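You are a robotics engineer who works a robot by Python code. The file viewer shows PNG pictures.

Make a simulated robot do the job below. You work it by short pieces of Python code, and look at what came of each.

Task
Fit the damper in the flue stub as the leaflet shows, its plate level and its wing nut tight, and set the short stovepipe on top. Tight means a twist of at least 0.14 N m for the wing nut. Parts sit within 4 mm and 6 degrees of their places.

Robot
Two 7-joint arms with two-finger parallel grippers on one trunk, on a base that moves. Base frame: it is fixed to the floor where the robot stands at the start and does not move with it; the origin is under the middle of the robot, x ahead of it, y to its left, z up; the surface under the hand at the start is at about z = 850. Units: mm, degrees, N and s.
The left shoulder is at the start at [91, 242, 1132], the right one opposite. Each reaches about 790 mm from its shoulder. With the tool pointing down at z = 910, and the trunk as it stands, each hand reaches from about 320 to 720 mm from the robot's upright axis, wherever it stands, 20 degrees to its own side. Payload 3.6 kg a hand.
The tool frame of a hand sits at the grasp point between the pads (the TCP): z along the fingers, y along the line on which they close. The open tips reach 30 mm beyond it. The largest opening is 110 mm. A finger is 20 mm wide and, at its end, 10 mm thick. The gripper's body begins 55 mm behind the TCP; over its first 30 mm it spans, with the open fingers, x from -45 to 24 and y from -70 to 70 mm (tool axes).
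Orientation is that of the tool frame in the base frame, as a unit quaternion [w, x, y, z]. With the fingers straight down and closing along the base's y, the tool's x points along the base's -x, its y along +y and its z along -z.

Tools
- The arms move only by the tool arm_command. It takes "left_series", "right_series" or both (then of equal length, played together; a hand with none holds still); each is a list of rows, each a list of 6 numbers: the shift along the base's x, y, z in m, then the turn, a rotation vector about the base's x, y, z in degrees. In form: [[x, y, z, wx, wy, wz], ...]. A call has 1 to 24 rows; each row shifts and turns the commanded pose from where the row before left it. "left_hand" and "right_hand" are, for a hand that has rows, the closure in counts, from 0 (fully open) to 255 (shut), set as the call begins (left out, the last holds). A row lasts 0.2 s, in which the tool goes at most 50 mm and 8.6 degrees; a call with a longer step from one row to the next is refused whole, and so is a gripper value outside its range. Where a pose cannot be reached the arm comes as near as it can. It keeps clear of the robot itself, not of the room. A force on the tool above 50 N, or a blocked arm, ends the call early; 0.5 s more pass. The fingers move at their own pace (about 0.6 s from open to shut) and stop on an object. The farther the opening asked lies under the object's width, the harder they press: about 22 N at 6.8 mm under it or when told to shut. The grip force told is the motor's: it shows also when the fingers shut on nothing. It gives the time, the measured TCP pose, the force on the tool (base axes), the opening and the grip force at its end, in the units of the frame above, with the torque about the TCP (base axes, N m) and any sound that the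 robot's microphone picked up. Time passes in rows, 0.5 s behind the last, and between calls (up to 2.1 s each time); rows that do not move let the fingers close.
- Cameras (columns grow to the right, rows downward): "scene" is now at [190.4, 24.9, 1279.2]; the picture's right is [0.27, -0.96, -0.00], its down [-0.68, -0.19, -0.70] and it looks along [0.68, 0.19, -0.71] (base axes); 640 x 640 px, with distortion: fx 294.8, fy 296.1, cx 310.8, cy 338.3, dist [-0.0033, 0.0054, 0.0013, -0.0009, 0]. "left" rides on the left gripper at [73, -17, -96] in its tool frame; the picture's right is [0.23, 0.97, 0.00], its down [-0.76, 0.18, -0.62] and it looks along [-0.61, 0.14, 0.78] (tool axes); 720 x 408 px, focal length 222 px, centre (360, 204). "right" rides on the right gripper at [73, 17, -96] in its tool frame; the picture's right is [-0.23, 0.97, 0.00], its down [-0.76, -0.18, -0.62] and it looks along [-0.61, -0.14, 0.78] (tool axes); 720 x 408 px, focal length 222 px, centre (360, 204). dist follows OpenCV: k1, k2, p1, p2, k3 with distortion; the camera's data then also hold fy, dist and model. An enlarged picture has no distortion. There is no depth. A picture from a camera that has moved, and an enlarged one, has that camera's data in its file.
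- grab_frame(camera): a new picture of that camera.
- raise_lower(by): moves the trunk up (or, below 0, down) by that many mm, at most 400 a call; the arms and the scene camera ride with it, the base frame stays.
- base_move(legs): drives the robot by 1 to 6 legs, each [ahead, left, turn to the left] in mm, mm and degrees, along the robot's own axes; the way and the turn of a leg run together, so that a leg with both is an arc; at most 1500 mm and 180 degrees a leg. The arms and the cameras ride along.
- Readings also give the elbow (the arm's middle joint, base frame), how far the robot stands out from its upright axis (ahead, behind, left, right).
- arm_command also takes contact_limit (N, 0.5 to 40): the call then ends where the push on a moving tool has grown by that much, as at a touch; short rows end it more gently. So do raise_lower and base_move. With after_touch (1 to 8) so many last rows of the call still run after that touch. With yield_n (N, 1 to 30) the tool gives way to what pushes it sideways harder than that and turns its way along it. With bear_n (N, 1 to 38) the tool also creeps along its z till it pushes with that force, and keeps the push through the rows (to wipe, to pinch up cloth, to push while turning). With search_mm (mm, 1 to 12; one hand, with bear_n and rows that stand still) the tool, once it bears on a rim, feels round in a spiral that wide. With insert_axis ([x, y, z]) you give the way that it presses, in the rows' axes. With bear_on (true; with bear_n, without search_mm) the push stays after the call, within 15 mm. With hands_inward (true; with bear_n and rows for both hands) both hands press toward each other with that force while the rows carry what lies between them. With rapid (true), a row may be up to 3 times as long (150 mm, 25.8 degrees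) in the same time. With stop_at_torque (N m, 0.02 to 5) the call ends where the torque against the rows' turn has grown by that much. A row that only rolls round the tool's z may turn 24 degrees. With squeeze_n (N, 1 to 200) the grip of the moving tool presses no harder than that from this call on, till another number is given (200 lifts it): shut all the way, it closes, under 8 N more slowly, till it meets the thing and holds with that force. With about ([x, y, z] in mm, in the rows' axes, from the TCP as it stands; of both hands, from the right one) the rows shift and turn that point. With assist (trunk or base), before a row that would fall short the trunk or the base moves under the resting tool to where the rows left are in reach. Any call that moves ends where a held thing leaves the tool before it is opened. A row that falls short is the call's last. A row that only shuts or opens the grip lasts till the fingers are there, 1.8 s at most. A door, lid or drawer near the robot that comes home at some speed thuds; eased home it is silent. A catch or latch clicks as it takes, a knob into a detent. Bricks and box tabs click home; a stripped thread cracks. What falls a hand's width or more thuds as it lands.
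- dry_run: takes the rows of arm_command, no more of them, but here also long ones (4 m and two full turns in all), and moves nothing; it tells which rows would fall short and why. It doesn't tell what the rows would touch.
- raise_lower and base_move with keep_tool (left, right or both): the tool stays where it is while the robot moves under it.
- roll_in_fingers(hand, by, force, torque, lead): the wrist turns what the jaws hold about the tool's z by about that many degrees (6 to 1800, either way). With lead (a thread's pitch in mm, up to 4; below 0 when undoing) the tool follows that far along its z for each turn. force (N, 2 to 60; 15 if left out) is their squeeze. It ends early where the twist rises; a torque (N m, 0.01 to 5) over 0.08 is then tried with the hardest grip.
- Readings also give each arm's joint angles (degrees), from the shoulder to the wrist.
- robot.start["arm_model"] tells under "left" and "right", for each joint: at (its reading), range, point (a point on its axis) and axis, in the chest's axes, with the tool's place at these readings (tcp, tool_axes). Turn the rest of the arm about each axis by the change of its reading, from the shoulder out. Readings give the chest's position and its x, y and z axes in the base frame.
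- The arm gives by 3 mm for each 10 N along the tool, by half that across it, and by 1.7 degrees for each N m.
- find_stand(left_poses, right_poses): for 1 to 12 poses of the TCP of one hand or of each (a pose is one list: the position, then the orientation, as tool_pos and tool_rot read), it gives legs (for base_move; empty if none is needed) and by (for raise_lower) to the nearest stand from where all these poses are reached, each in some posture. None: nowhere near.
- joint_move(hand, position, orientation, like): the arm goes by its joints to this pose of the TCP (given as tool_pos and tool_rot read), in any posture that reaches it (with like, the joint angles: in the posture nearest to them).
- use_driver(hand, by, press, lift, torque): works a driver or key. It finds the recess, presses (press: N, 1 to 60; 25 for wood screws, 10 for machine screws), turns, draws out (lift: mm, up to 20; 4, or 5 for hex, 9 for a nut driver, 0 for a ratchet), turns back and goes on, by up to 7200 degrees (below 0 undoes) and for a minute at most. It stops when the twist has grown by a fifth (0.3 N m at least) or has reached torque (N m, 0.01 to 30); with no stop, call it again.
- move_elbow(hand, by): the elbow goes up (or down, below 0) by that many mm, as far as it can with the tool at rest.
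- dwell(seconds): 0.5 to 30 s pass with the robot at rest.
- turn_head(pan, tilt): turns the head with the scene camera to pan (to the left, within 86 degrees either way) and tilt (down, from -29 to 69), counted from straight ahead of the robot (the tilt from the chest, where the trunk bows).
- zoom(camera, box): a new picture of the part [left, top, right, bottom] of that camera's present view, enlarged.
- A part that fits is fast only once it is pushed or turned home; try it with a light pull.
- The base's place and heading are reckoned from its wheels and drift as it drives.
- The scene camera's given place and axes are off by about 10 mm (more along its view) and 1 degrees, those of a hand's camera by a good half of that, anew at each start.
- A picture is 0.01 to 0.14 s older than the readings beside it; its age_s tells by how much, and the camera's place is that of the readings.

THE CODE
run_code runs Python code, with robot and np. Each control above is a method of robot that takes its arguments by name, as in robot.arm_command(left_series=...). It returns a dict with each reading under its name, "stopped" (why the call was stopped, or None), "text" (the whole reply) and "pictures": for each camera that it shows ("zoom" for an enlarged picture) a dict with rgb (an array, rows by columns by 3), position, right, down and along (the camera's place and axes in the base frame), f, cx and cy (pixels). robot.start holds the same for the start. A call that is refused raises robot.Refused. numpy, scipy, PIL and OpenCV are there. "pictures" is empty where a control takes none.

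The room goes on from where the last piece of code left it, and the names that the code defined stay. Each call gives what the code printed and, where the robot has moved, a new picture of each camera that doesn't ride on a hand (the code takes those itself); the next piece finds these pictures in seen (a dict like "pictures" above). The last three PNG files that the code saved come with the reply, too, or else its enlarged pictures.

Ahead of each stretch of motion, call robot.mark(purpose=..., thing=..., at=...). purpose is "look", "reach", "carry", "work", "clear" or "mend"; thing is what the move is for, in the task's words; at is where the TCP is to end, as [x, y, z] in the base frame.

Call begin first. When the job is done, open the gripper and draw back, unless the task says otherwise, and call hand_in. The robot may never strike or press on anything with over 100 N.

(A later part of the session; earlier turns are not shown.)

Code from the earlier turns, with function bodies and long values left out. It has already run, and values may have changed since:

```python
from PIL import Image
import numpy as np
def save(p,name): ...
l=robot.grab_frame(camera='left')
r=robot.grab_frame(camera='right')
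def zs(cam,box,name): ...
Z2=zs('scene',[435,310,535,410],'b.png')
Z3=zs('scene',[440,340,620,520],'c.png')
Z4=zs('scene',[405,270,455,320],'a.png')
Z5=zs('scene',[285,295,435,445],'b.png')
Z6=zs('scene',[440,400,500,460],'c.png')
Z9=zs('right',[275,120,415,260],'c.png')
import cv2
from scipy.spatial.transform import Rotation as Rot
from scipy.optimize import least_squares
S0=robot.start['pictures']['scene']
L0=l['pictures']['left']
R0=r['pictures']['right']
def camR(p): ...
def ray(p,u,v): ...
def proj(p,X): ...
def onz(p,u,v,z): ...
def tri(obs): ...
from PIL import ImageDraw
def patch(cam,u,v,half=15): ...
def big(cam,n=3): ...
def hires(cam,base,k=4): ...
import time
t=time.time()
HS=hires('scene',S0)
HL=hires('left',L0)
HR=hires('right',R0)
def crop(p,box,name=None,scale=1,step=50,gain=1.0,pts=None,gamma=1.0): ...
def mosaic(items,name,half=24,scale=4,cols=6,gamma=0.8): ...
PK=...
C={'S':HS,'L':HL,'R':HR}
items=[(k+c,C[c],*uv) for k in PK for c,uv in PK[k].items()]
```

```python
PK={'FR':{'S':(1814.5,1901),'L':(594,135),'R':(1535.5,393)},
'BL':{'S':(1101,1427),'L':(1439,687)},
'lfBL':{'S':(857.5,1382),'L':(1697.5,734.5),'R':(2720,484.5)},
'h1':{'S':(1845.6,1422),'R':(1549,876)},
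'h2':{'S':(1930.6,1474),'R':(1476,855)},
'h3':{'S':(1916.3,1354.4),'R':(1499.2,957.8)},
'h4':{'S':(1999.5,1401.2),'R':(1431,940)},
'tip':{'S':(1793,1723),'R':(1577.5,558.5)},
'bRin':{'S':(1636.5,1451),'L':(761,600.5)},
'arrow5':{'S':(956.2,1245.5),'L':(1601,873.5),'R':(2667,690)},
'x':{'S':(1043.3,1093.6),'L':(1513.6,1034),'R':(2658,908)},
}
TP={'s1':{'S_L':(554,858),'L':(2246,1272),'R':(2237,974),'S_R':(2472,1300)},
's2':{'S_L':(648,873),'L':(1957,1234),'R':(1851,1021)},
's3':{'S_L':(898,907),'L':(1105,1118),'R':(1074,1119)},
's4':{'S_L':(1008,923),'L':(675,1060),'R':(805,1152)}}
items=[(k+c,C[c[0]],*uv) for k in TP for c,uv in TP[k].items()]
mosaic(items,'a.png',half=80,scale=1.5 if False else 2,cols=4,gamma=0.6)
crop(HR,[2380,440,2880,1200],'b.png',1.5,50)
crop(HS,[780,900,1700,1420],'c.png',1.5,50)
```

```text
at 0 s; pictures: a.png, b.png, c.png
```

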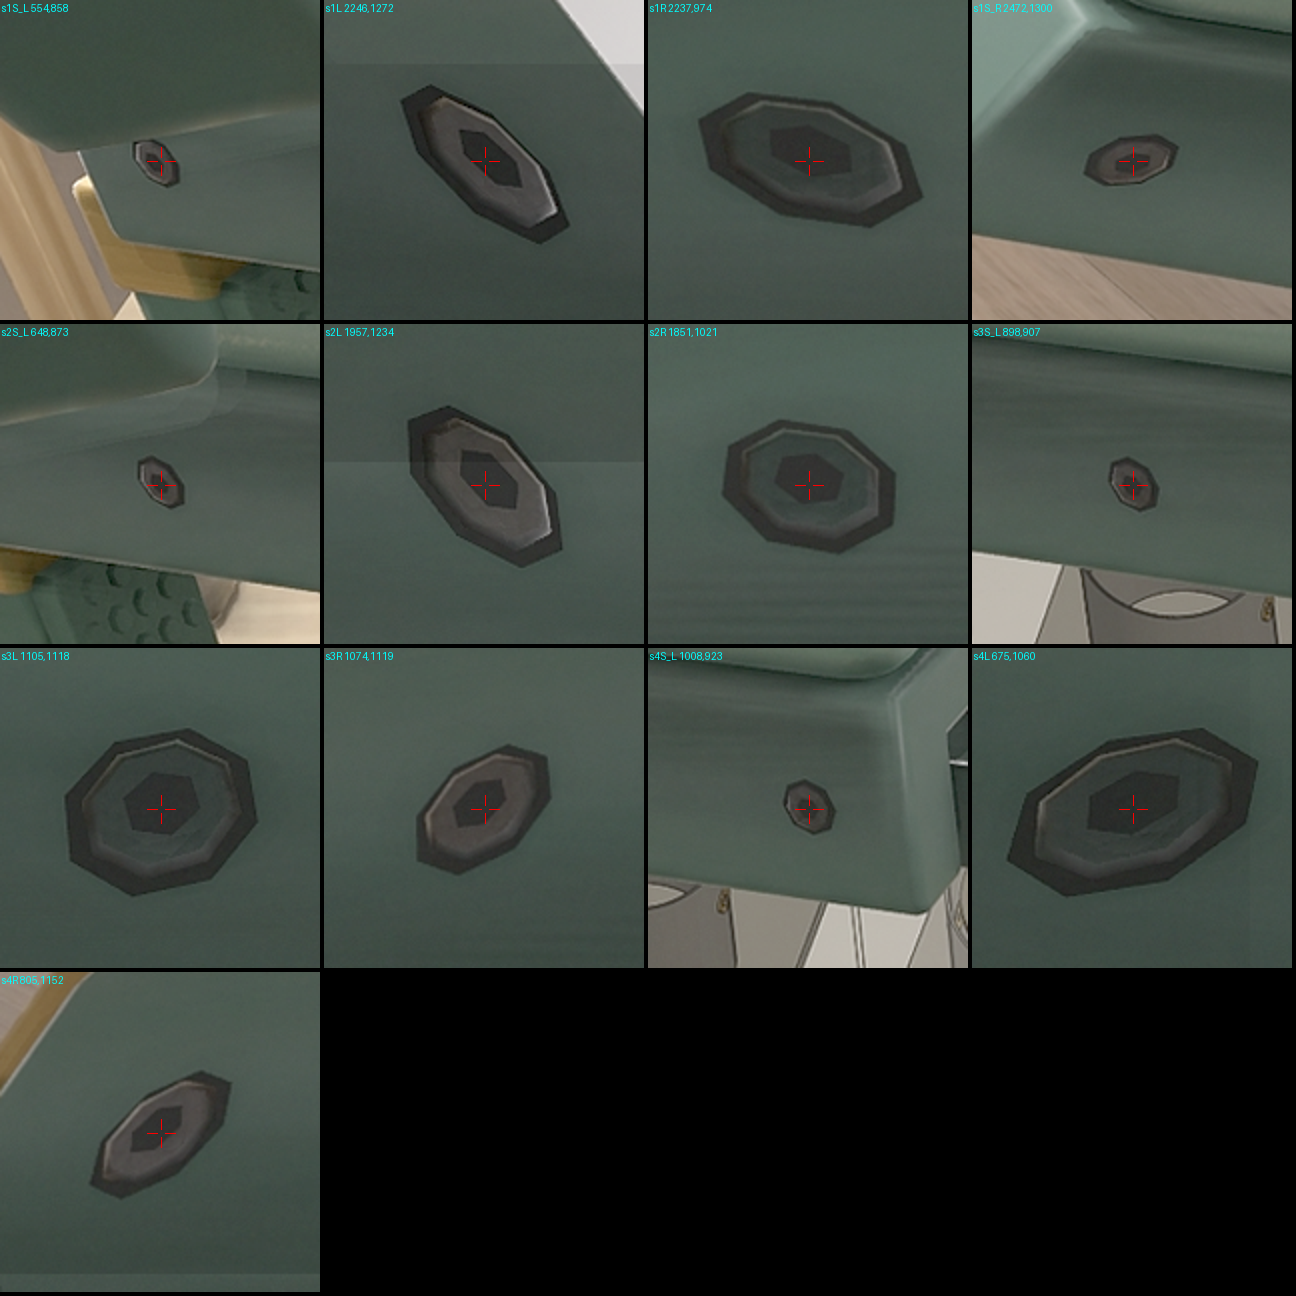

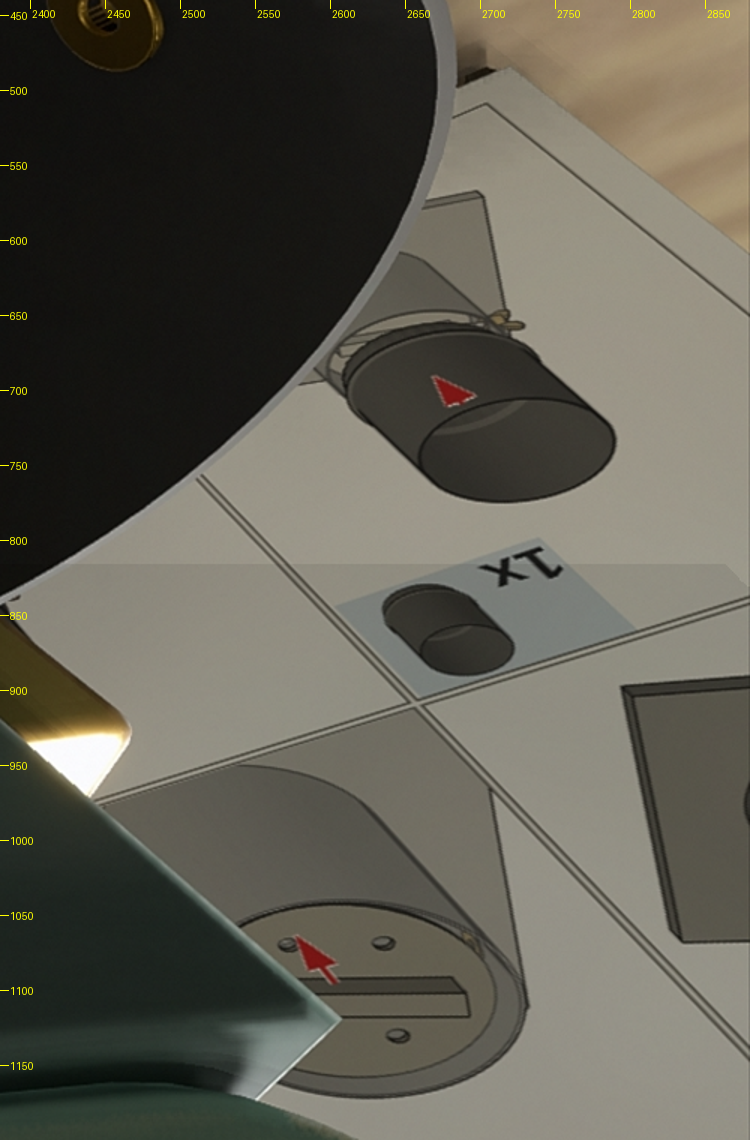

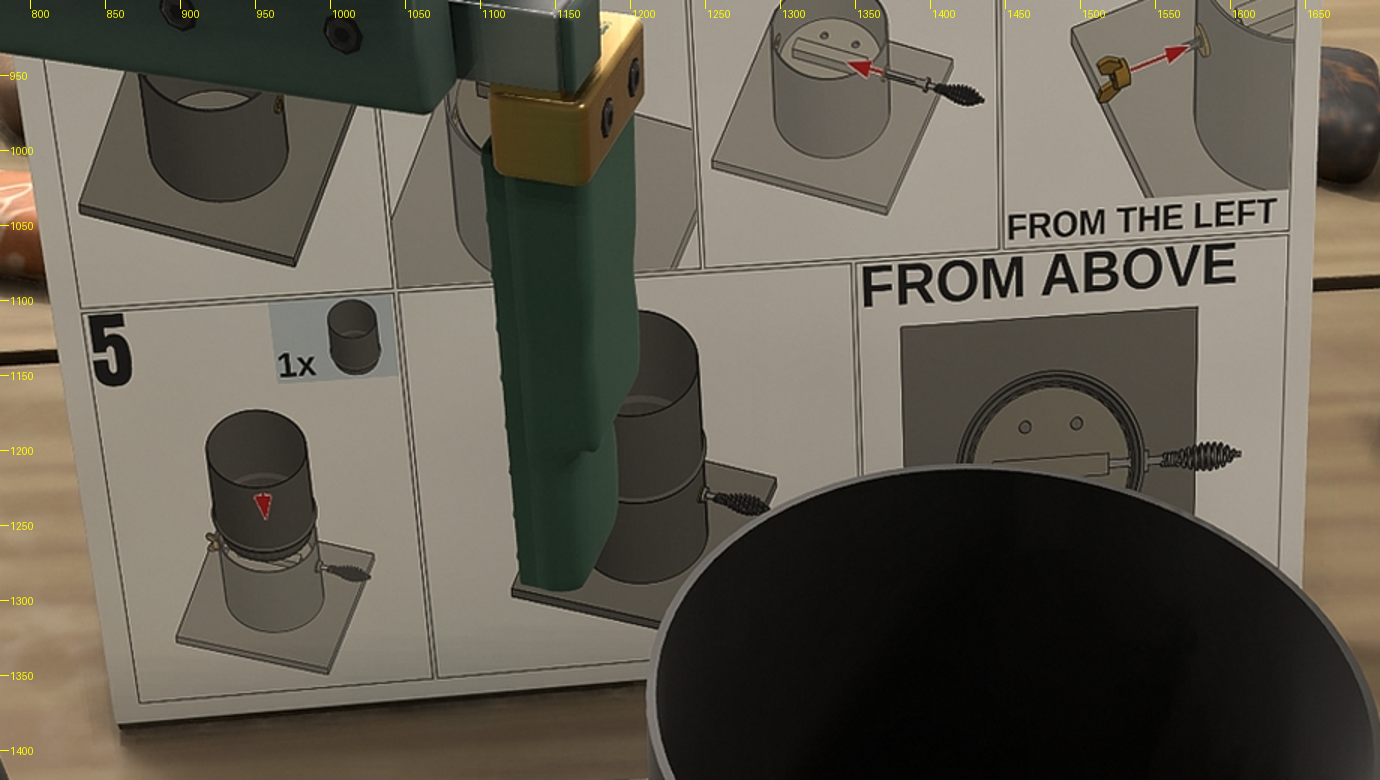

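```python
from scipy.ndimage import map_coordinates, gaussian_filter, gaussian_filter1d
def gray(p,s=1.0):
    return gaussian_filter(np.asarray(p['rgb']).astype(np.float32).mean(2),s)
def ell_pts(e,n=120):
    (cx,cy),(a,b),th=e; t=np.linspace(0,2*np.pi,n,endpoint=False); th=np.radians(th)
    R=np.array([[np.cos(th),-np.sin(th)],[np.sin(th),np.cos(th)]])
    P=np.stack([a/2*np.cos(t),b/2*np.sin(t)],1)@R.T+[cx,cy]
    N=np.stack([b*np.cos(t),a*np.sin(t)],1)@R.T; N/=np.linalg.norm(N,axis=1)[:,None]
    return P,N
def inner_edge(p,pts,rng=(14,6,3),n=150,thr=2.0):
    # dark inside -> bright rim: first strong rise going outwards
    g=gray(p); e=cv2.fitEllipse(np.array(pts,np.float32))
    for w in rng:
        P,N=ell_pts(e,n); s=np.arange(-w-3,w+3.01,.25); out=[]
        for a,nn in zip(P,N):
            q=a+s[:,None]*nn
            if q.min()<0 or q[:,0].max()>g.shape[1]-1 or q[:,1].max()>g.shape[0]-1: continue
            v=map_coordinates(g,[q[:,1],q[:,0]],order=1); d=np.gradient(v)*4; d[:12]=0; d[-12:]=0
            if d.max()<thr: continue
            cand=[i for i in range(1,len(d)-1) if d[i]>=d[i-1] and d[i]>d[i+1] and d[i]>max(thr,0.35*d.max())]
            if not cand: continue
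            out.append(q[cand[0]])
        out=np.array(out,np.float32)
        keep=np.ones(len(out),bool)
        for it in range(6):
            e=cv2.fitEllipse(out[keep]); PP,_=ell_pts(e,4000)
            dd=np.array([np.min(np.linalg.norm(PP-o,axis=1)) for o in out])
            keep=dd<max(0.8,2.0*np.median(dd))
    return out[keep]
RIM={}
RIM['stub']={'S':inner_edge(HS,[(1218,1370),(1440,1214),(1697,1410),(1490,1555),(1300,1497),(1620,1280)]),
'L':inner_edge(HL,[(560,500),(760,327),(1000,412),(1192,700),(1000,865),(605,678)]),
'R':inner_edge(HR,[(2018,602),(2200,447),(2480,356),(2672,490),(2556,716),(2396,826)])}
RIM['pipe']={'S':inner_edge(HS,[(138,1480),(330,1268),(600,1207),(733,1330),(600,1510),(320,1597)]),
'L':inner_edge(HL,[(1795,620),(1903,338),(2150,133),(2450,52),(2662,240),(2500,570),(2030,821)])}
ims=[]
for k,(c,bx) in enumerate([('S',[100,1150,1750,1650]),('L',[500,0,2750,900]),('R',[1950,300,2750,900])]):
    pts=np.concatenate([RIM[o][c] for o in RIM if c in RIM[o]])
    crop(C[c],bx,'abc'[k]+'.png',0.7,0,pts=pts,gamma=0.7)
print({o:{c:len(v) for c,v in RIM[o].items()} for o in RIM})
```

```text
{'stub': {'S': 139, 'L': 118, 'R': 97}, 'pipe': {'S': 146, 'L': 123}}
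at 0 s; pictures: a.png, b.png, c.png
```

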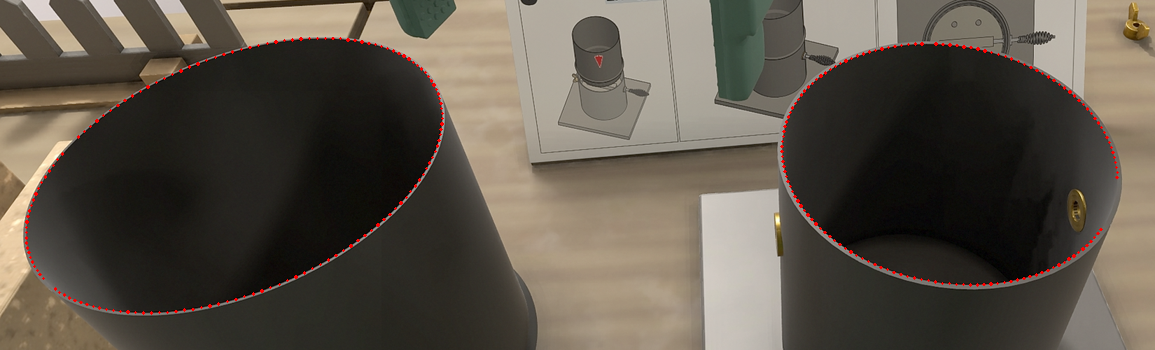

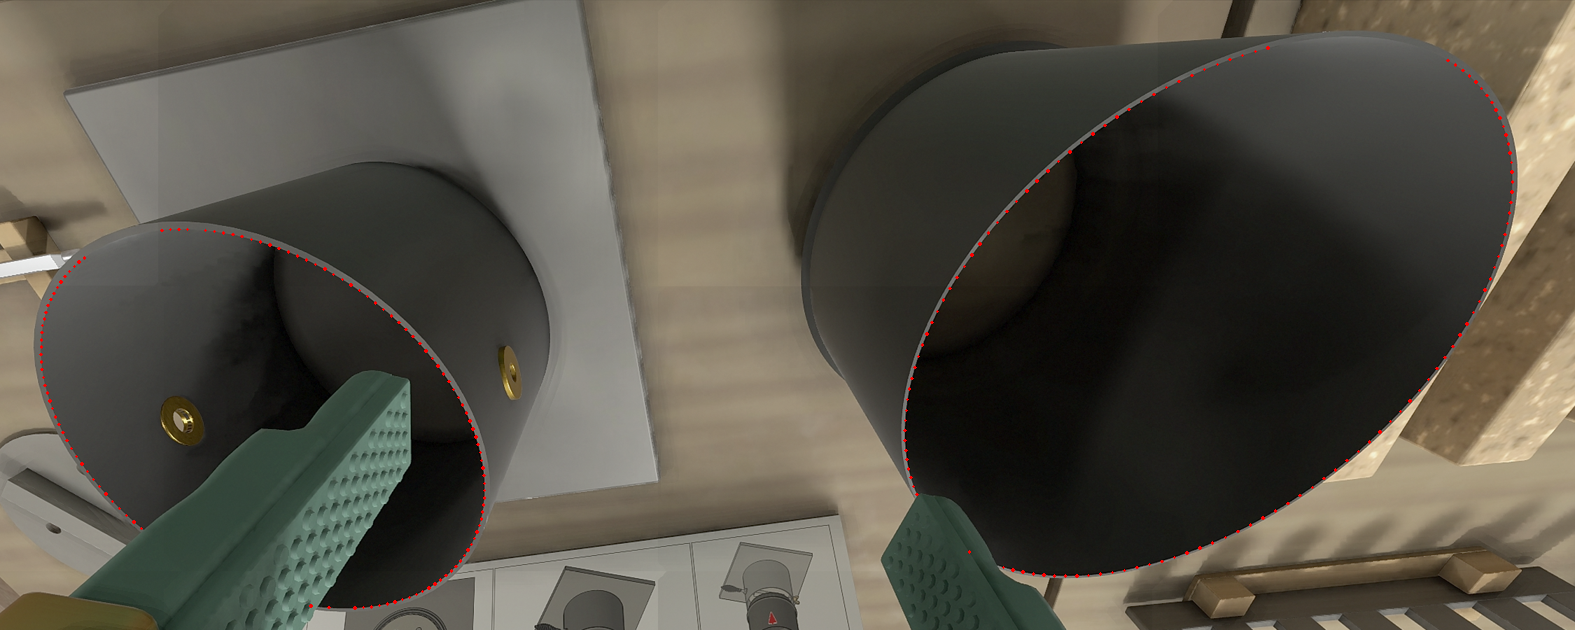

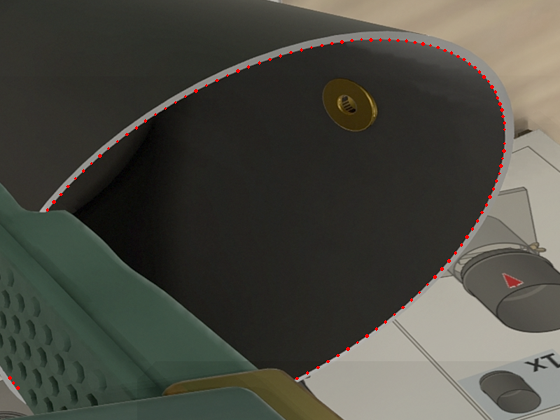

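```python
def q2R(q): q=np.array(q,float); return Rot.from_quat([q[1],q[2],q[3],q[0]]).as_matrix()
def R2q(R):
    q=Rot.from_matrix(R).as_quat(); return [float(q[3]),float(q[0]),float(q[1]),float(q[2])]
def pose(d,h): return np.array(d[h+'_tool_pos'],float),q2R(d[h+'_tool_rot'])
def corr(p,m):
    R=camR(p); U,_,Vt=np.linalg.svd(R); R=U@Vt
    q=dict(p); q['position']=np.array(p['position'],float)+R.T@m[:3]
    R2=Rot.from_rotvec(np.radians(m[3:6])).as_matrix()@R
    q['right'],q['down'],q['along']=R2; return q
print([k for k in l.keys()]); print(l['text'])
st=robot.start
TP={'s1':{'S_L':(551.8,858.7),'L':(2247.5,1270.5),'R':(2238,969),'S_R':(2471.5,1299.5)},
's2':{'S_L':(647.7,871.6),'L':(1958.6,1231),'R':(1851,1018),},
's3':{'S_L':(898.2,906),'L':(1105.3,1115),'R':(1073.5,1116.4)},
's4':{'S_L':(1008,921.7),'L':(675.3,1056.6),'R':(803,1149.2)}}
names=list(PK)
def circ_res(p,pts,c,rad):
    R=camR(p); d=np.c_[(pts[:,0]-p['cx'])/p['f'],(pts[:,1]-p['cy'])/p['f'],np.ones(len(pts))]@R
    o=p['position']; t=(c[2]-o[2])/d[:,2]; X=o+d*t[:,None]
    return np.hypot(X[:,0]-c[0],X[:,1]-c[1])-rad
def unpack(x):
    m={'S':x[0:6],'L':x[6:12],'R':x[12:18]}
    return m,x[18:22],x[22:26],x[26:31],x[31:37],x[37:].reshape(-1,3)
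def res(x):
    m,stub,pipe,sc,dt,P=unpack(x); cams={c:corr(C[c],m[c]) for c in C}; out=[]
    for k,X in zip(names,P):
        for c,uv in PK[k].items(): out+=list((proj(cams[c],X)[0]-uv)/1.0)
    for o,cc in (('stub',stub),('pipe',pipe)):
        for c,pts in RIM[o].items(): out+=list(circ_res(cams[c],pts[::3].astype(float),cc[:3],cc[3])/0.4)
    scr={'s1':[sc[0],sc[1],sc[3]],'s2':[sc[0],sc[2],sc[4]],'s3':[sc[0],-sc[2],sc[4]],'s4':[sc[0],-sc[1],sc[3]]}
    for k in TP:
        for c,uv in TP[k].items():
            h='left' if c in('S_L','L') else 'right'
            t,R=pose(st,h)
            t=t+(dt[:3] if h=='left' else dt[3:])
            kk=k if c!='S_R' else 's1'
            out+=list((proj(cams[c[0]],t+R@np.array(scr[kk]))[0]-uv)/2.0)
    out+=list(m['S'][:3]/8)+list(m['S'][3:]/0.8)
    for c in 'LR': out+=list(m[c][:3]/4)+list(m[c][3:]/0.5)
    out+=list(dt/1.0)
    z=[P[names.index(k)][2] for k in ('h1','h2','h3','h4')]; out+=list((np.array(z)-np.mean(z))/0.3)
    out.append((P[names.index('FR')][2]-P[names.index('BL')][2])/0.5)
    return np.array(out)
x0=np.r_[np.zeros(18),[440,25,1020,62],[400,260,1030,62],[22,55,30,-65,-65],np.zeros(6),np.concatenate([tri([(C[c],*uv) for c,uv in PK[k].items()])[0] for k in names])]
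sol=least_squares(res,x0,loss='soft_l1')
m,stub,pipe,sc,dt,P=unpack(sol.x)
np.set_printoptions(precision=2,suppress=True,linewidth=150)
print(m,stub,pipe,sc,dt,sep='\n')
for k,X in zip(names,P): print(k,X)
rr=res(sol.x); print(np.sqrt((rr**2).mean())); print(rr[:54]); print(rr[-55:])
```

```text
['stopped', 'text', 'taken', 'pictures']
taken
{'S': array([ 15.86,  -4.34, -20.27,   0.12,   0.05,   0.34]), 'L': array([ 0.76, -1.68,  3.66,  0.27,  0.17,  0.55]), 'R': array([-3.18,  1.06, -0.61,  0.16,  0.01,  0.85])}
[ 454.47   13.99 1027.22   75.01]
[ 346.45  287.76 1051.49   75.9 ]
[ 27.96  45.72  25.07 -65.13 -65.14]
[ 0.36 -0.03 -0.16 -0.36  0.26  0.16]
FR [ 387.56 -145.87  865.81]
BL [523.75 173.49 865.95]
lfBL [523.02 305.56 859.88]
h1 [ 637.79 -175.75  856.48]
h2 [ 614.16 -212.41  856.5 ]
h3 [ 697.85 -214.56  856.5 ]
h4 [ 674.14 -251.33  856.5 ]
tip [ 452.07 -138.99  872.21]
bRin [481.86 -54.68 973.69]
arrow5 [577.39 266.83 914.6 ]
x [628.71 234.15 977.16]
0.3440998587467427
[ 0.04  0.12 -0.55  1.69  0.2  -1.64  0.85  1.14  0.87  0.66  0.18 -0.01  0.02  0.51 -0.04 -0.42  0.15  0.06  0.21  0.04 -0.01  0.09  0.03  0.1
 -0.03  0.25  0.05  0.27 -0.15  0.14 -0.13  0.18  0.04  0.24  0.15  0.22  0.21 -0.37  0.18 -0.32  0.28  0.72  0.25  0.03  0.14  0.42 -0.47 -0.05
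 -0.29 -0.16 -0.04  0.14 -0.1   0.32]
[-0.45  0.01 -0.05  0.02 -0.16 -0.02  0.11  0.26 -0.03  0.3  -0.14  0.19  0.26 -0.06 -0.08  0.63  0.37  0.22 -0.37 -0.12  0.1   0.52 -0.27 -0.02
  0.37  0.38  1.98 -0.54 -2.53  0.15  0.06  0.43  0.19 -0.42  0.92  0.53  0.34  1.11 -0.79  0.26 -0.15  0.32  0.02  1.69  0.36 -0.03 -0.16 -0.36
  0.26  0.16 -0.04  0.    0.    0.03 -0.29]
at 0 s; pictures: none, as the robot has not moved
```

```python
MOUNT={k:v.copy() for k,v in m.items()}
cS=corr(HS,MOUNT['S']); cL=corr(HL,MOUNT['L']); cR=corr(HR,MOUNT['R'])
TH=np.radians(21.9); O=np.array([454.5,14.0,0])
def RzT(th): return np.array([[np.cos(th),-np.sin(th),0],[np.sin(th),np.cos(th),0],[0,0,1]])
def toT(X): return (np.array(X,float)-O)@RzT(TH)
def frT(X): return np.array(X,float)@RzT(TH).T+O
ZT=853.5
for nm,uv in [('front edge L',(172,2230)),('front edge R',(2540,1948)),('left gap back',(637,1152)),('back right',(1885,1085)),('right edge',(2300,1590)),('lf BL',(858,1384)),('fence foot',(390,1275)),('brick',(200,1352)),('brick2',(140,2078)),('brick3',(315,1700))]:
    print(nm,toT(onz(cS,*uv,ZT)))
print('lf BR',toT(onz(cR,1737,915,ZT+5)))
print('table FR corner',toT(onz(cR,980,678,ZT)))
for k,X in zip(names,P): print(k,toT(X))
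# leaflet plane
A_=toT(P[names.index('lfBL')]);B_=toT(P[names.index('x')]);C_=toT(P[names.index('arrow5')])
def onplane(p,u,v,X0,n):
    o,d=ray(p,u,v); return o+d*((np.array(X0)-o)@n)/(d@n)
n=np.cross(frT(B_)-frT(A_),RzT(TH)[:,1]); n/=np.linalg.norm(n)
for uv in [(1667,703),(1650,1290),(1150,720)]: print('lf',toT(onplane(cS,*uv,frT(A_),n)))
crop(HS,[1670,1130,1780,1240],'a.png',7,10)
crop(HS,[1770,1620,2440,1800],'b.png',2.2,50)
crop(HS,[1770,1300,2070,1540],'c.png',3.5,20)
```

```text
front edge L [-159.68  409.91  853.5 ]
front edge R [-159.32 -378.11  853.5 ]
left gap back [394.75 410.54 853.5 ]
back right [ 391.02 -413.39  853.5 ]
right edge [ -12.7  -401.59  853.5 ]
lf BL [177.1  246.83 853.5 ]
fence foot [288.37 518.52 853.5 ]
brick [234.79 593.19 853.5 ]
brick2 [-115.87  441.67  853.5 ]
brick3 [ 19.85 444.74 853.5 ]
lf BR [ 183.53 -169.99  858.5 ]
table FR corner [-158.42 -404.79  853.5 ]
FR [-121.74 -123.36  865.81]
BL [123.74 122.15 865.95]
lfBL [172.32 244.97 859.88]
h1 [  99.29 -244.42  856.48]
h2 [  63.69 -269.62  856.5 ]
h3 [ 140.54 -302.83  856.5 ]
h4 [ 104.83 -328.1   856.5 ]
tip [ -59.32 -141.04  872.21]
bRin [ -0.23 -73.93 973.69]
arrow5 [208.33 188.75 914.6 ]
x [243.75 139.29 977.16]
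lf [ 328.63 -166.69 1116.53]
lf [ 182.4  -168.47  876.42]
lf [ 328.4    76.02 1116.15]
at 0 s; pictures: a.png, b.png, c.png
```

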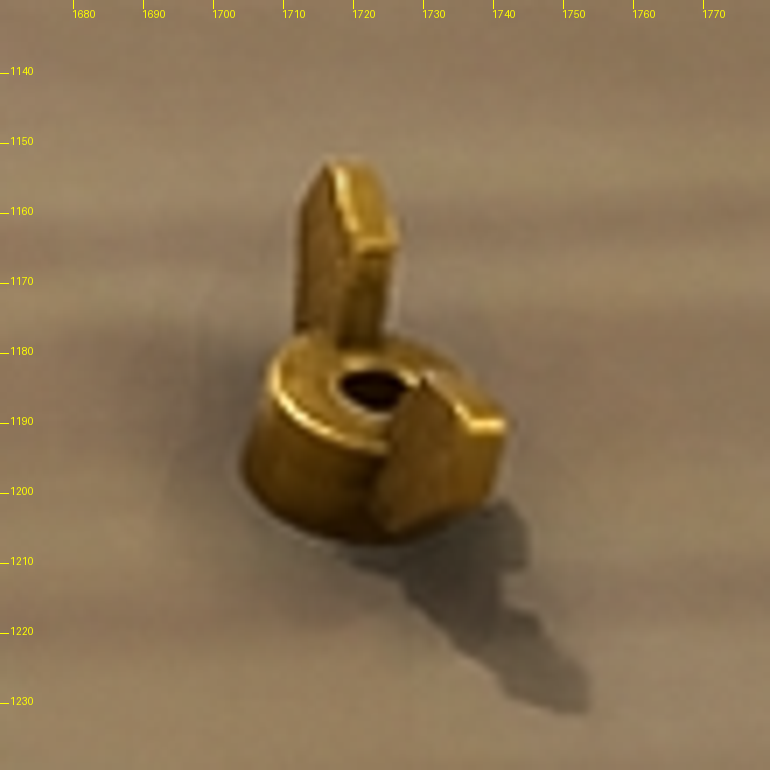

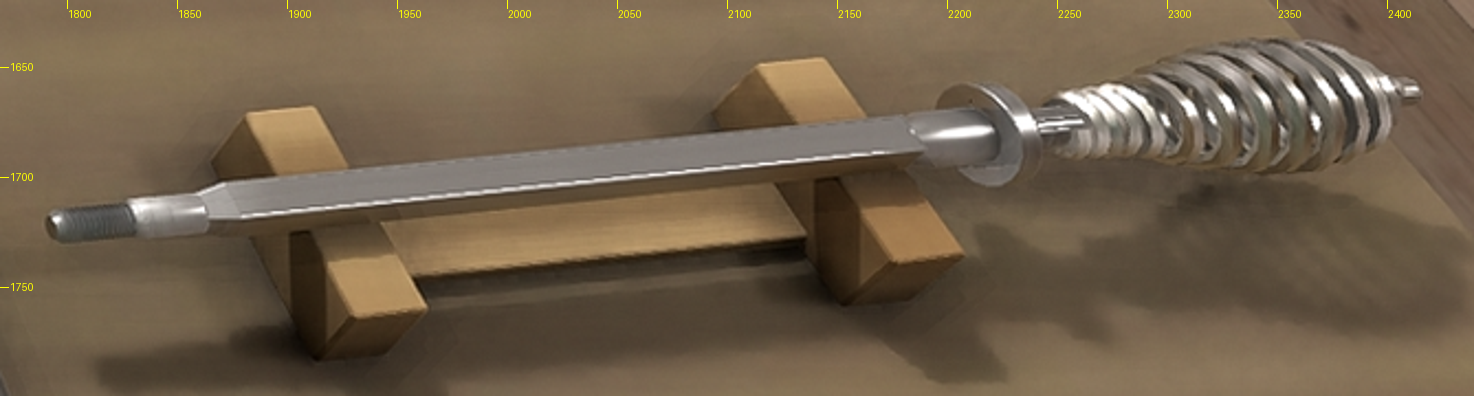

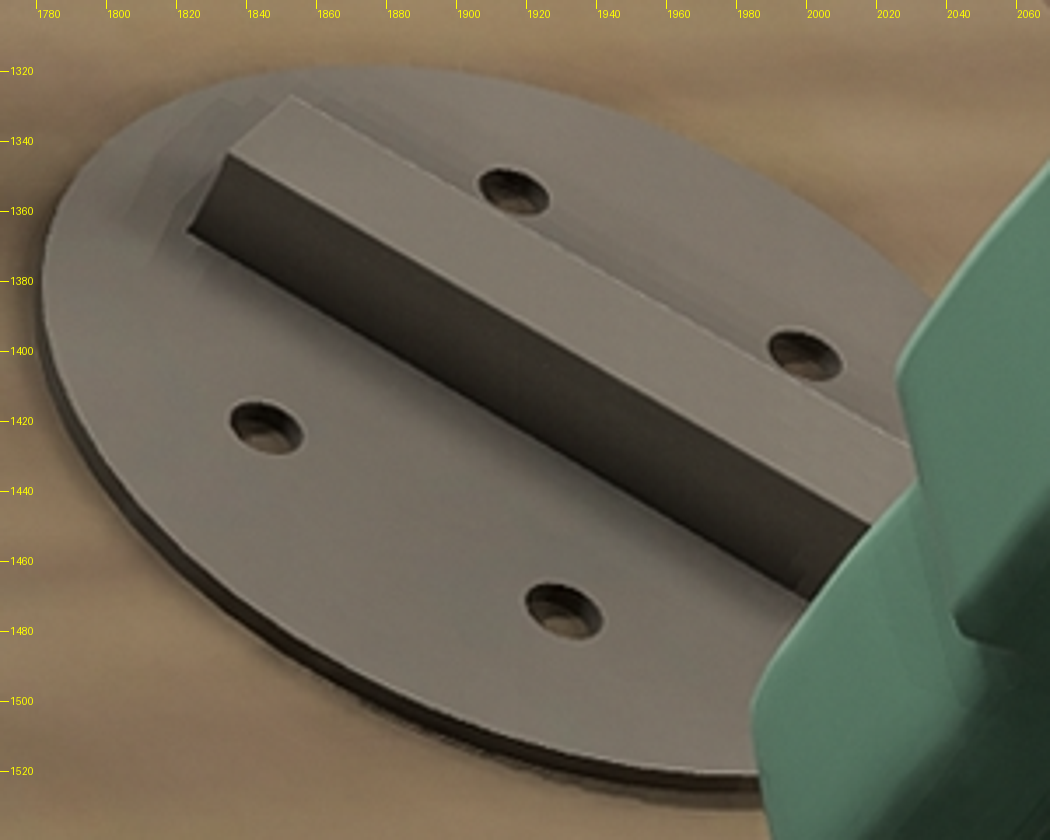

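```python
def f2(x0,y0,s): return lambda X,Y:(x0+X/s-.5,y0+Y/s-.5)
g=f2(1670,1130,7)
for nm,XY,z in [('hole',(372,390),ZT+10),('boss L',(268,385),ZT+10),('base L',(241,468),ZT),('base front',(365,545),ZT),('wing far top',(347,165),ZT+22),('wing far in',(375,245),ZT+22),('wing near in',(425,378),ZT+22),('wing near out',(483,425),ZT+22)]:
    print(nm,toT(onz(cS,*g(*XY),z)))
g=f2(1770,1620,2.2)
zs_=872.2
for nm,XY in [('tip',(53,227)),('thr end',(130,218)),('round end',(205,214)),('sq start',(232,208)),('sq end',(915,143)),('collar',(985,135)),('coil0',(1055,124)),('coil max',(1290,105)),('coil end',(1395,94)),('end',(1420,91)),('coilmax top',(1280,40)),('coilmax bot',(1300,172)),('thr top',(95,207)),('thr bot',(97,240)),('rnd top',(165,197)),('rnd bot',(168,235)),('rnd2 top',(960,114)),('rnd2 bot',(964,165)),('col top',(975,84)),('col bot',(995,186))]:
    print(nm,toT(onz(cS,*g(*XY),zs_)))
for nm,XY in [('sq top far',(225,183)),('sq top near',(242,218)),('sq top far2',(905,116)),('sq top near2',(922,150))]:
    print(nm,toT(onz(cS,*g(*XY),zs_+3.5)))
g=f2(1770,1300,3.5)
b=onz(cS,*g(188,230),856.5); print('sleeve foot',toT(b))
for z in (868,869,870,871,872): print(z,toT(onz(cS,*g(229,153),z)),toT(onz(cS,*g(292,96),z)))
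for XY in [(42,280),(350,65),(750,774),(300,660),(700,138)]:
    X=toT(onz(cS,*g(*XY),856.5)); print(X,np.hypot(X[0]-102.1,X[1]+286.2))
crop(HR,[1130,520,1630,980],'a.png',2.6,50)
crop(HR,[2380,390,2520,510],'b.png',6,20,gamma=0.7)
crop(HS,[200,1550,950,1950],'c.png',1.8,50,gamma=0.5)
```

```text
hole [ 281.91 -252.03  863.5 ]
boss L [ 283.46 -243.39  863.5 ]
base L [ 284.72 -244.4   853.5 ]
base front [ 273.34 -251.02  853.5 ]
wing far top [ 297.82 -252.51  875.5 ]
wing far in [ 286.5  -250.48  875.5 ]
wing near in [ 268.21 -247.49  875.5 ]
wing near out [ 261.58 -249.8   875.5 ]
tip [ -59.12 -141.35  872.2 ]
thr end [ -58.85 -155.6   872.2 ]
round end [ -59.46 -169.13  872.2 ]
sq start [ -58.85 -174.42  872.2 ]
sq end [ -59.19 -303.23  872.2 ]
collar [ -58.98 -316.91  872.2 ]
coil0 [ -58.2  -331.08  872.2 ]
coil max [ -58.95 -376.56  872.2 ]
coil end [ -58.82 -397.47  872.2 ]
end [ -58.71 -402.53  872.2 ]
coilmax top [ -46.29 -384.96  872.2 ]
coilmax bot [ -71.49 -368.18  872.2 ]
thr top [ -56.22 -150.38  872.2 ]
thr bot [ -62.24 -147.98  872.2 ]
rnd top [ -55.64 -163.59  872.2 ]
rnd bot [ -62.6 -160.8  872.2]
rnd2 top [ -54.58 -315.23  872.2 ]
rnd2 bot [ -64.14 -309.13  872.2 ]
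col top [ -49.14 -322.09  872.2 ]
col bot [ -68.53 -311.88  872.2 ]
sq top far [ -55.78 -173.25  875.7 ]
sq top near [ -62.44 -173.05  875.7 ]
sq top far2 [ -55.6  -301.69  875.7 ]
sq top near2 [ -62.21 -300.29  875.7 ]
sleeve foot [ 138.   -250.74  856.5 ]
868 [ 142.28 -254.78  868.  ] [ 152.9  -269.62  868.  ]
869 [ 141.36 -253.97  869.  ] [ 151.95 -268.77  869.  ]
870 [ 140.44 -253.15  870.  ] [ 151.   -267.92  870.  ]
871 [ 139.51 -252.34  871.  ] [ 150.05 -267.07  871.  ]
872 [ 138.59 -251.52  872.  ] [ 149.1  -266.23  872.  ]
[ 130.35 -224.83  856.5 ] 67.55695325183036
[ 169.5 -291.5  856.5] 67.61090999265318
[  35.18 -280.12  856.5 ] 67.19580766049845
[  59.23 -229.87  856.5 ] 70.78661401931862
[ 148.89 -336.92  856.5 ] 69.01065278876413
at 0 s; pictures: a.png, b.png, c.png
```

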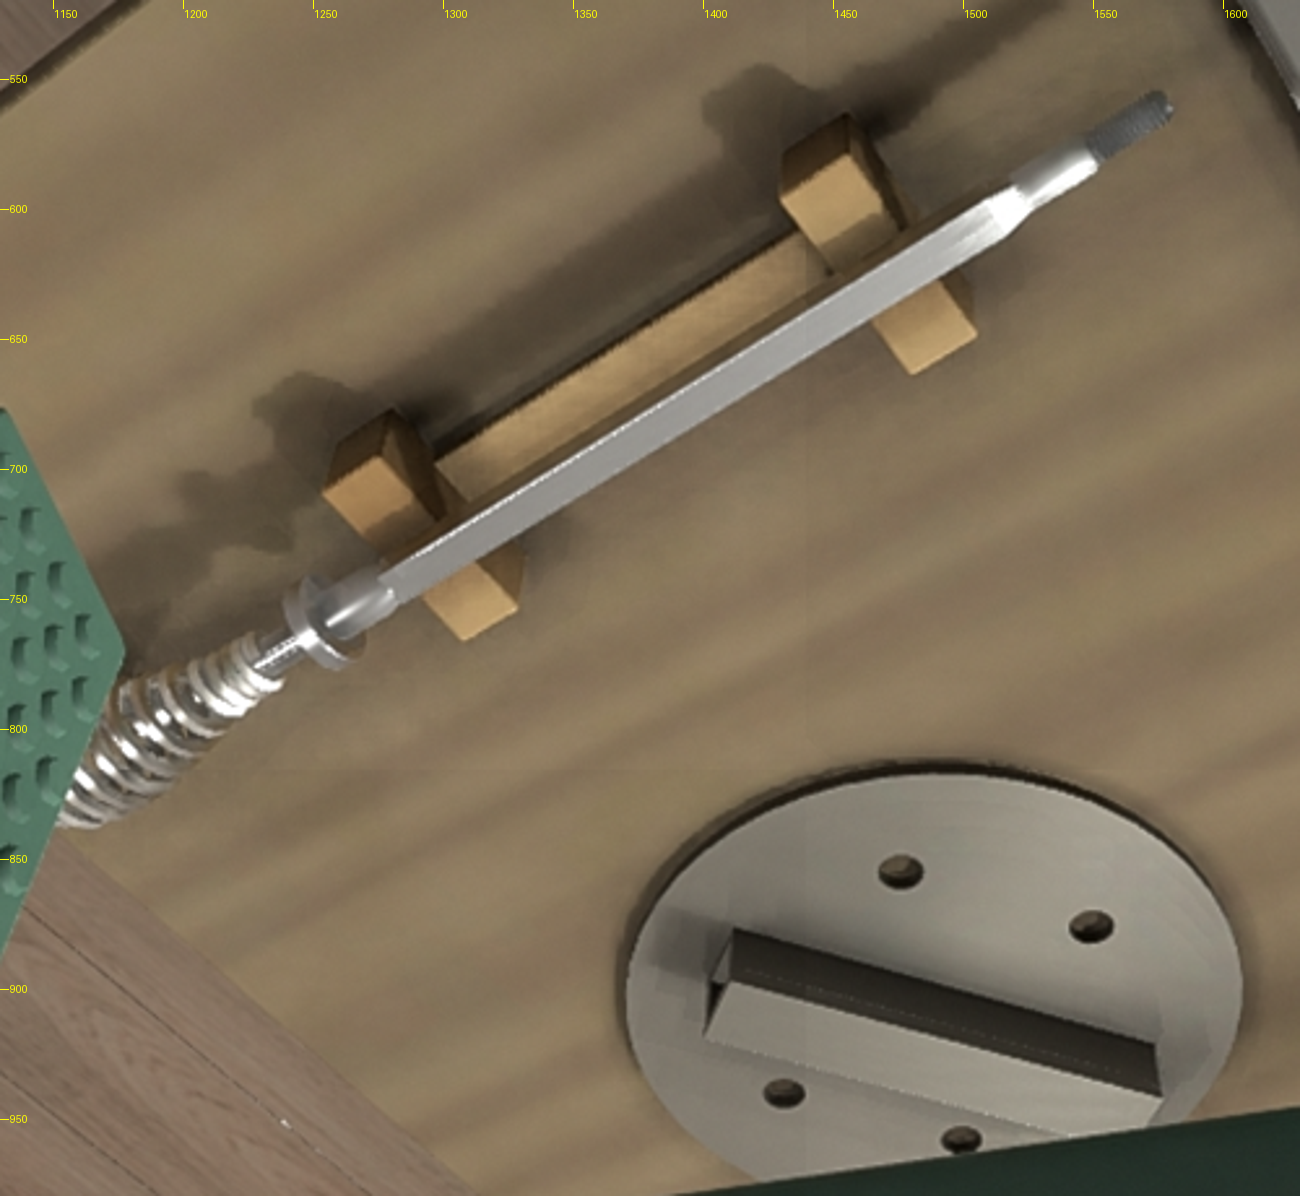

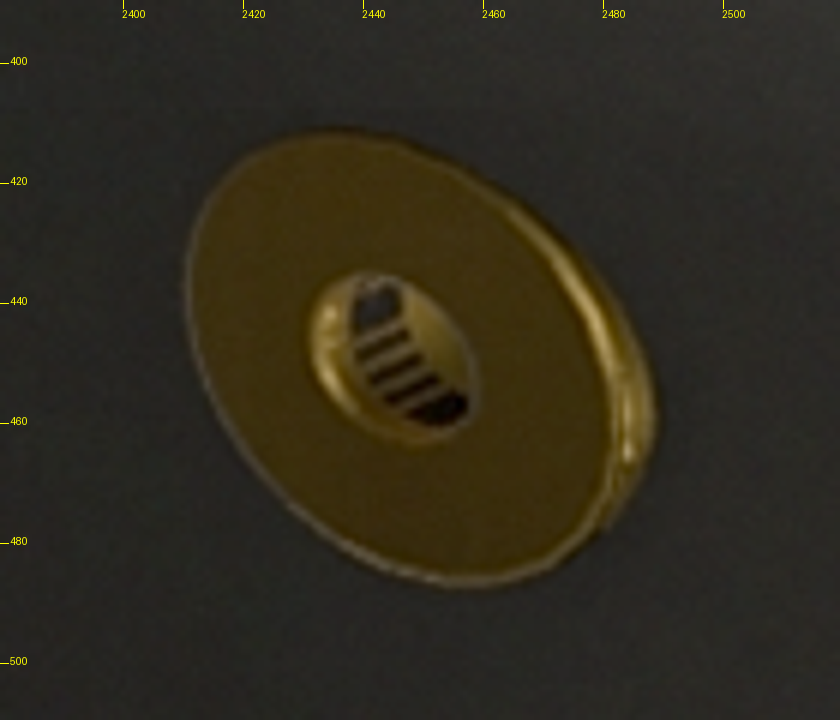

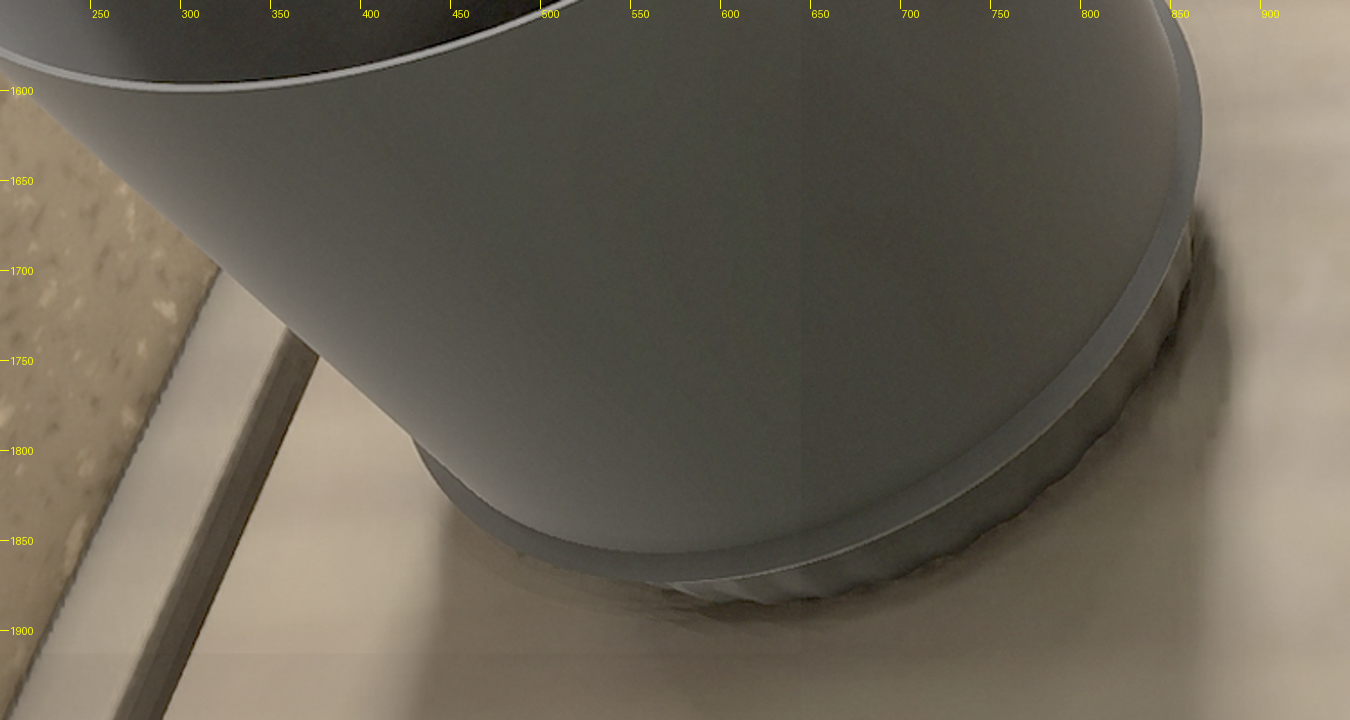

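```python
for nm,uv in [('R leg foot',(1722,2183)),('R leg foot2',(1694,2100)),('L leg foot',(790,2308)),('L leg foot2',(900,2295)),('L3',(620,2280))]:
    print(nm,toT(onz(cS,*uv,0)),onz(cS,*uv,0))
for z in (200,300,500,700,900,1000,1100): print(z,onz(cS,135,2305,z),onz(cS,620,2550,z),onz(cS,1040,2432,z))
AM=st['arm_model']
def fk(h,q,full=False):
    a=AM[h]; T=np.eye(4); pts=[]
    for i in range(7):
        w=np.array(a['axis'][i]); w/=np.linalg.norm(w); p=np.array(a['point'][i])
        pts.append(T[:3,:3]@p+T[:3,3])
        R=Rot.from_rotvec(w*np.radians(q[i]-a['at'][i])).as_matrix()
        M=np.eye(4);M[:3,:3]=R;M[:3,3]=p-R@p; T=T@M
    R0=np.array(a['tool_axes']).T
    t=T[:3,:3]@np.array(a['tcp'])+T[:3,3]; R=T[:3,:3]@R0
    return (t,R,np.array(pts)) if full else (t,R)
CH0=np.array(st['chest position']); CR0=np.array(st['chest axes']).T
for h in ('left','right'):
    t,R,pts=fk(h,AM[h]['at'],True); print(h,CH0+CR0@t,'\n',CR0@R,'\n',CH0+pts@CR0.T)
    print(fk(h,np.zeros(7),True))
print(robot.start['text'])
crop(HS,[0,2000,2560,2560],'a.png',0.6,100,gamma=0.7)
crop(HS,[0,1050,900,2150],'b.png',1,100,gamma=0.7)
```

```text
R leg foot [ -85.63 -366.91   -0.  ] [ 511.9  -358.37   -0.  ]
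R leg foot2 [ -19.71 -365.64    0.  ] [ 572.6  -332.61    0.  ]
L leg foot [-89.86 463.53   0.  ] [198.23 410.57   0.  ]
L leg foot2 [-90.6  370.63   0.  ] [232.2  324.09   0.  ]
L3 [-55.37 613.42   0.  ] [174.33 562.5    0.  ]
200 [ 66.43 805.34 200.  ] [ 56.19 388.81 200.  ] [184.45 147.99 200.  ]
300 [ 77.15 732.51 300.  ] [ 67.84 353.96 300.  ] [184.41 135.1  300.  ]
500 [ 98.58 586.84 500.  ] [ 91.15 284.26 500.  ] [184.32 109.31 500.  ]
700 [120.02 441.17 700.  ] [114.45 214.55 700.  ] [184.23  83.53 700.  ]
900 [141.45 295.51 900.  ] [137.75 144.85 900.  ] [184.14  57.74 900.  ]
1000 [ 152.17  222.68 1000.  ] [ 149.4  110.  1000. ] [ 184.1    44.85 1000.  ]
1100 [ 162.89  149.84 1100.  ] [ 161.05   75.15 1100.  ] [ 184.05   31.96 1100.  ]
left [ 385.92  143.4  1141.52] 
 [[-1. -0. -0.]
 [-0.  1.  0.]
 [ 0.  0. -1.]] 
 [[  91.06  173.8  1132.68]
 [  91.06  241.8  1132.68]
 [ 147.05  300.7  1179.12]
 [ 293.88  415.6  1296.59]
 [ 338.87  333.   1319.34]
 [ 385.99  143.4  1331.45]
 [ 386.02  143.4  1276.47]]
(array([  19.46,  241.82, -789.78]), array([[-1.,  0.,  0.],
       [ 0.,  1.,  0.],
       [-0.,  0., -1.]]), array([[  19.3 ,  173.7 ,    0.2 ],
       [  19.3 ,  241.7 ,    0.2 ],
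       [  19.29,  241.74,  -93.4 ],
       [  48.55,  241.72, -311.82],
       [  19.4 ,  241.79, -404.1 ],
       [  19.41,  241.78, -599.84],
       [  19.43,  241.84, -654.83]]))
right [ 374.06 -171.7  1122.19] 
 [[-1.  0.  0.]
 [ 0.  1. -0.]
 [-0. -0. -1.]] 
 [[  91.06 -173.6  1132.68]
 [  91.06 -241.6  1132.68]
 [ 148.81 -308.5  1163.56]
 [ 300.56 -444.2  1247.81]
 [ 340.58 -361.7  1278.29]
 [ 374.04 -171.7  1312.14]
 [ 374.06 -171.7  1257.15]]
(array([  19.82, -241.78, -789.77]), array([[-1., -0.,  0.],
       [-0.,  1., -0.],
       [-0.,  0., -1.]]), array([[  19.3 , -173.7 ,    0.2 ],
       [  19.3 , -241.7 ,    0.2 ],
       [  19.29, -241.7 ,  -93.42],
       [  48.61, -241.77, -311.79],
       [  19.53, -241.78, -403.94],
       [  19.73, -241.79, -599.81],
       [  19.74, -241.79, -654.8 ]]))
time_s: 0.0
left_tool_pos: [385.5, 143.5, 1140.0]
left_tool_rot: [-0.001, 0.0, 1.0, 0.0]
left_ft_force: [-0.9, -0.2, 0.2]
left_moment: [-0.01, -0.01, 0.01]
left_grip_width: 109.6
left_gripper_force: 0.1
left_joint angles: [141.1, 39.0, -96.8, 115.7, 163.6, -114.6, 114.0]
left_elbow: [298.0, 413.4, 1293.3]
right_tool_pos: [374.9, -170.5, 1120.5]
right_tool_rot: [0.001, 0.0, 1.0, 0.0]
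right_ft_force: [0.4, 0.3, -0.4]
right_moment: [0.03, -0.03, 0.02]
right_grip_width: 109.9
right_gripper_force: 0.0
right_joint angles: [129.6, 45.6, -85.1, 122.1, -103.1, 124.4, -143.4]
right_elbow: [297.6, -444.3, 1247.6]
trunk travel left (down, up): [-249.0, 514.0]
robot x, y, heading: [0.6, -4.3, -0.0]
stands out: [443.0, 272.0, 479.0, 508.0]
chest position: [72.1, 0.1, 1136.3]
chest axes: [[0.9802, 0.0, -0.1978], [0.0, 1.0, 0.0], [0.1978, 0.0, 0.9802]]
head pan, tilt: [15.7, 45.3]
at 0 s; pictures: a.png, b.png
```

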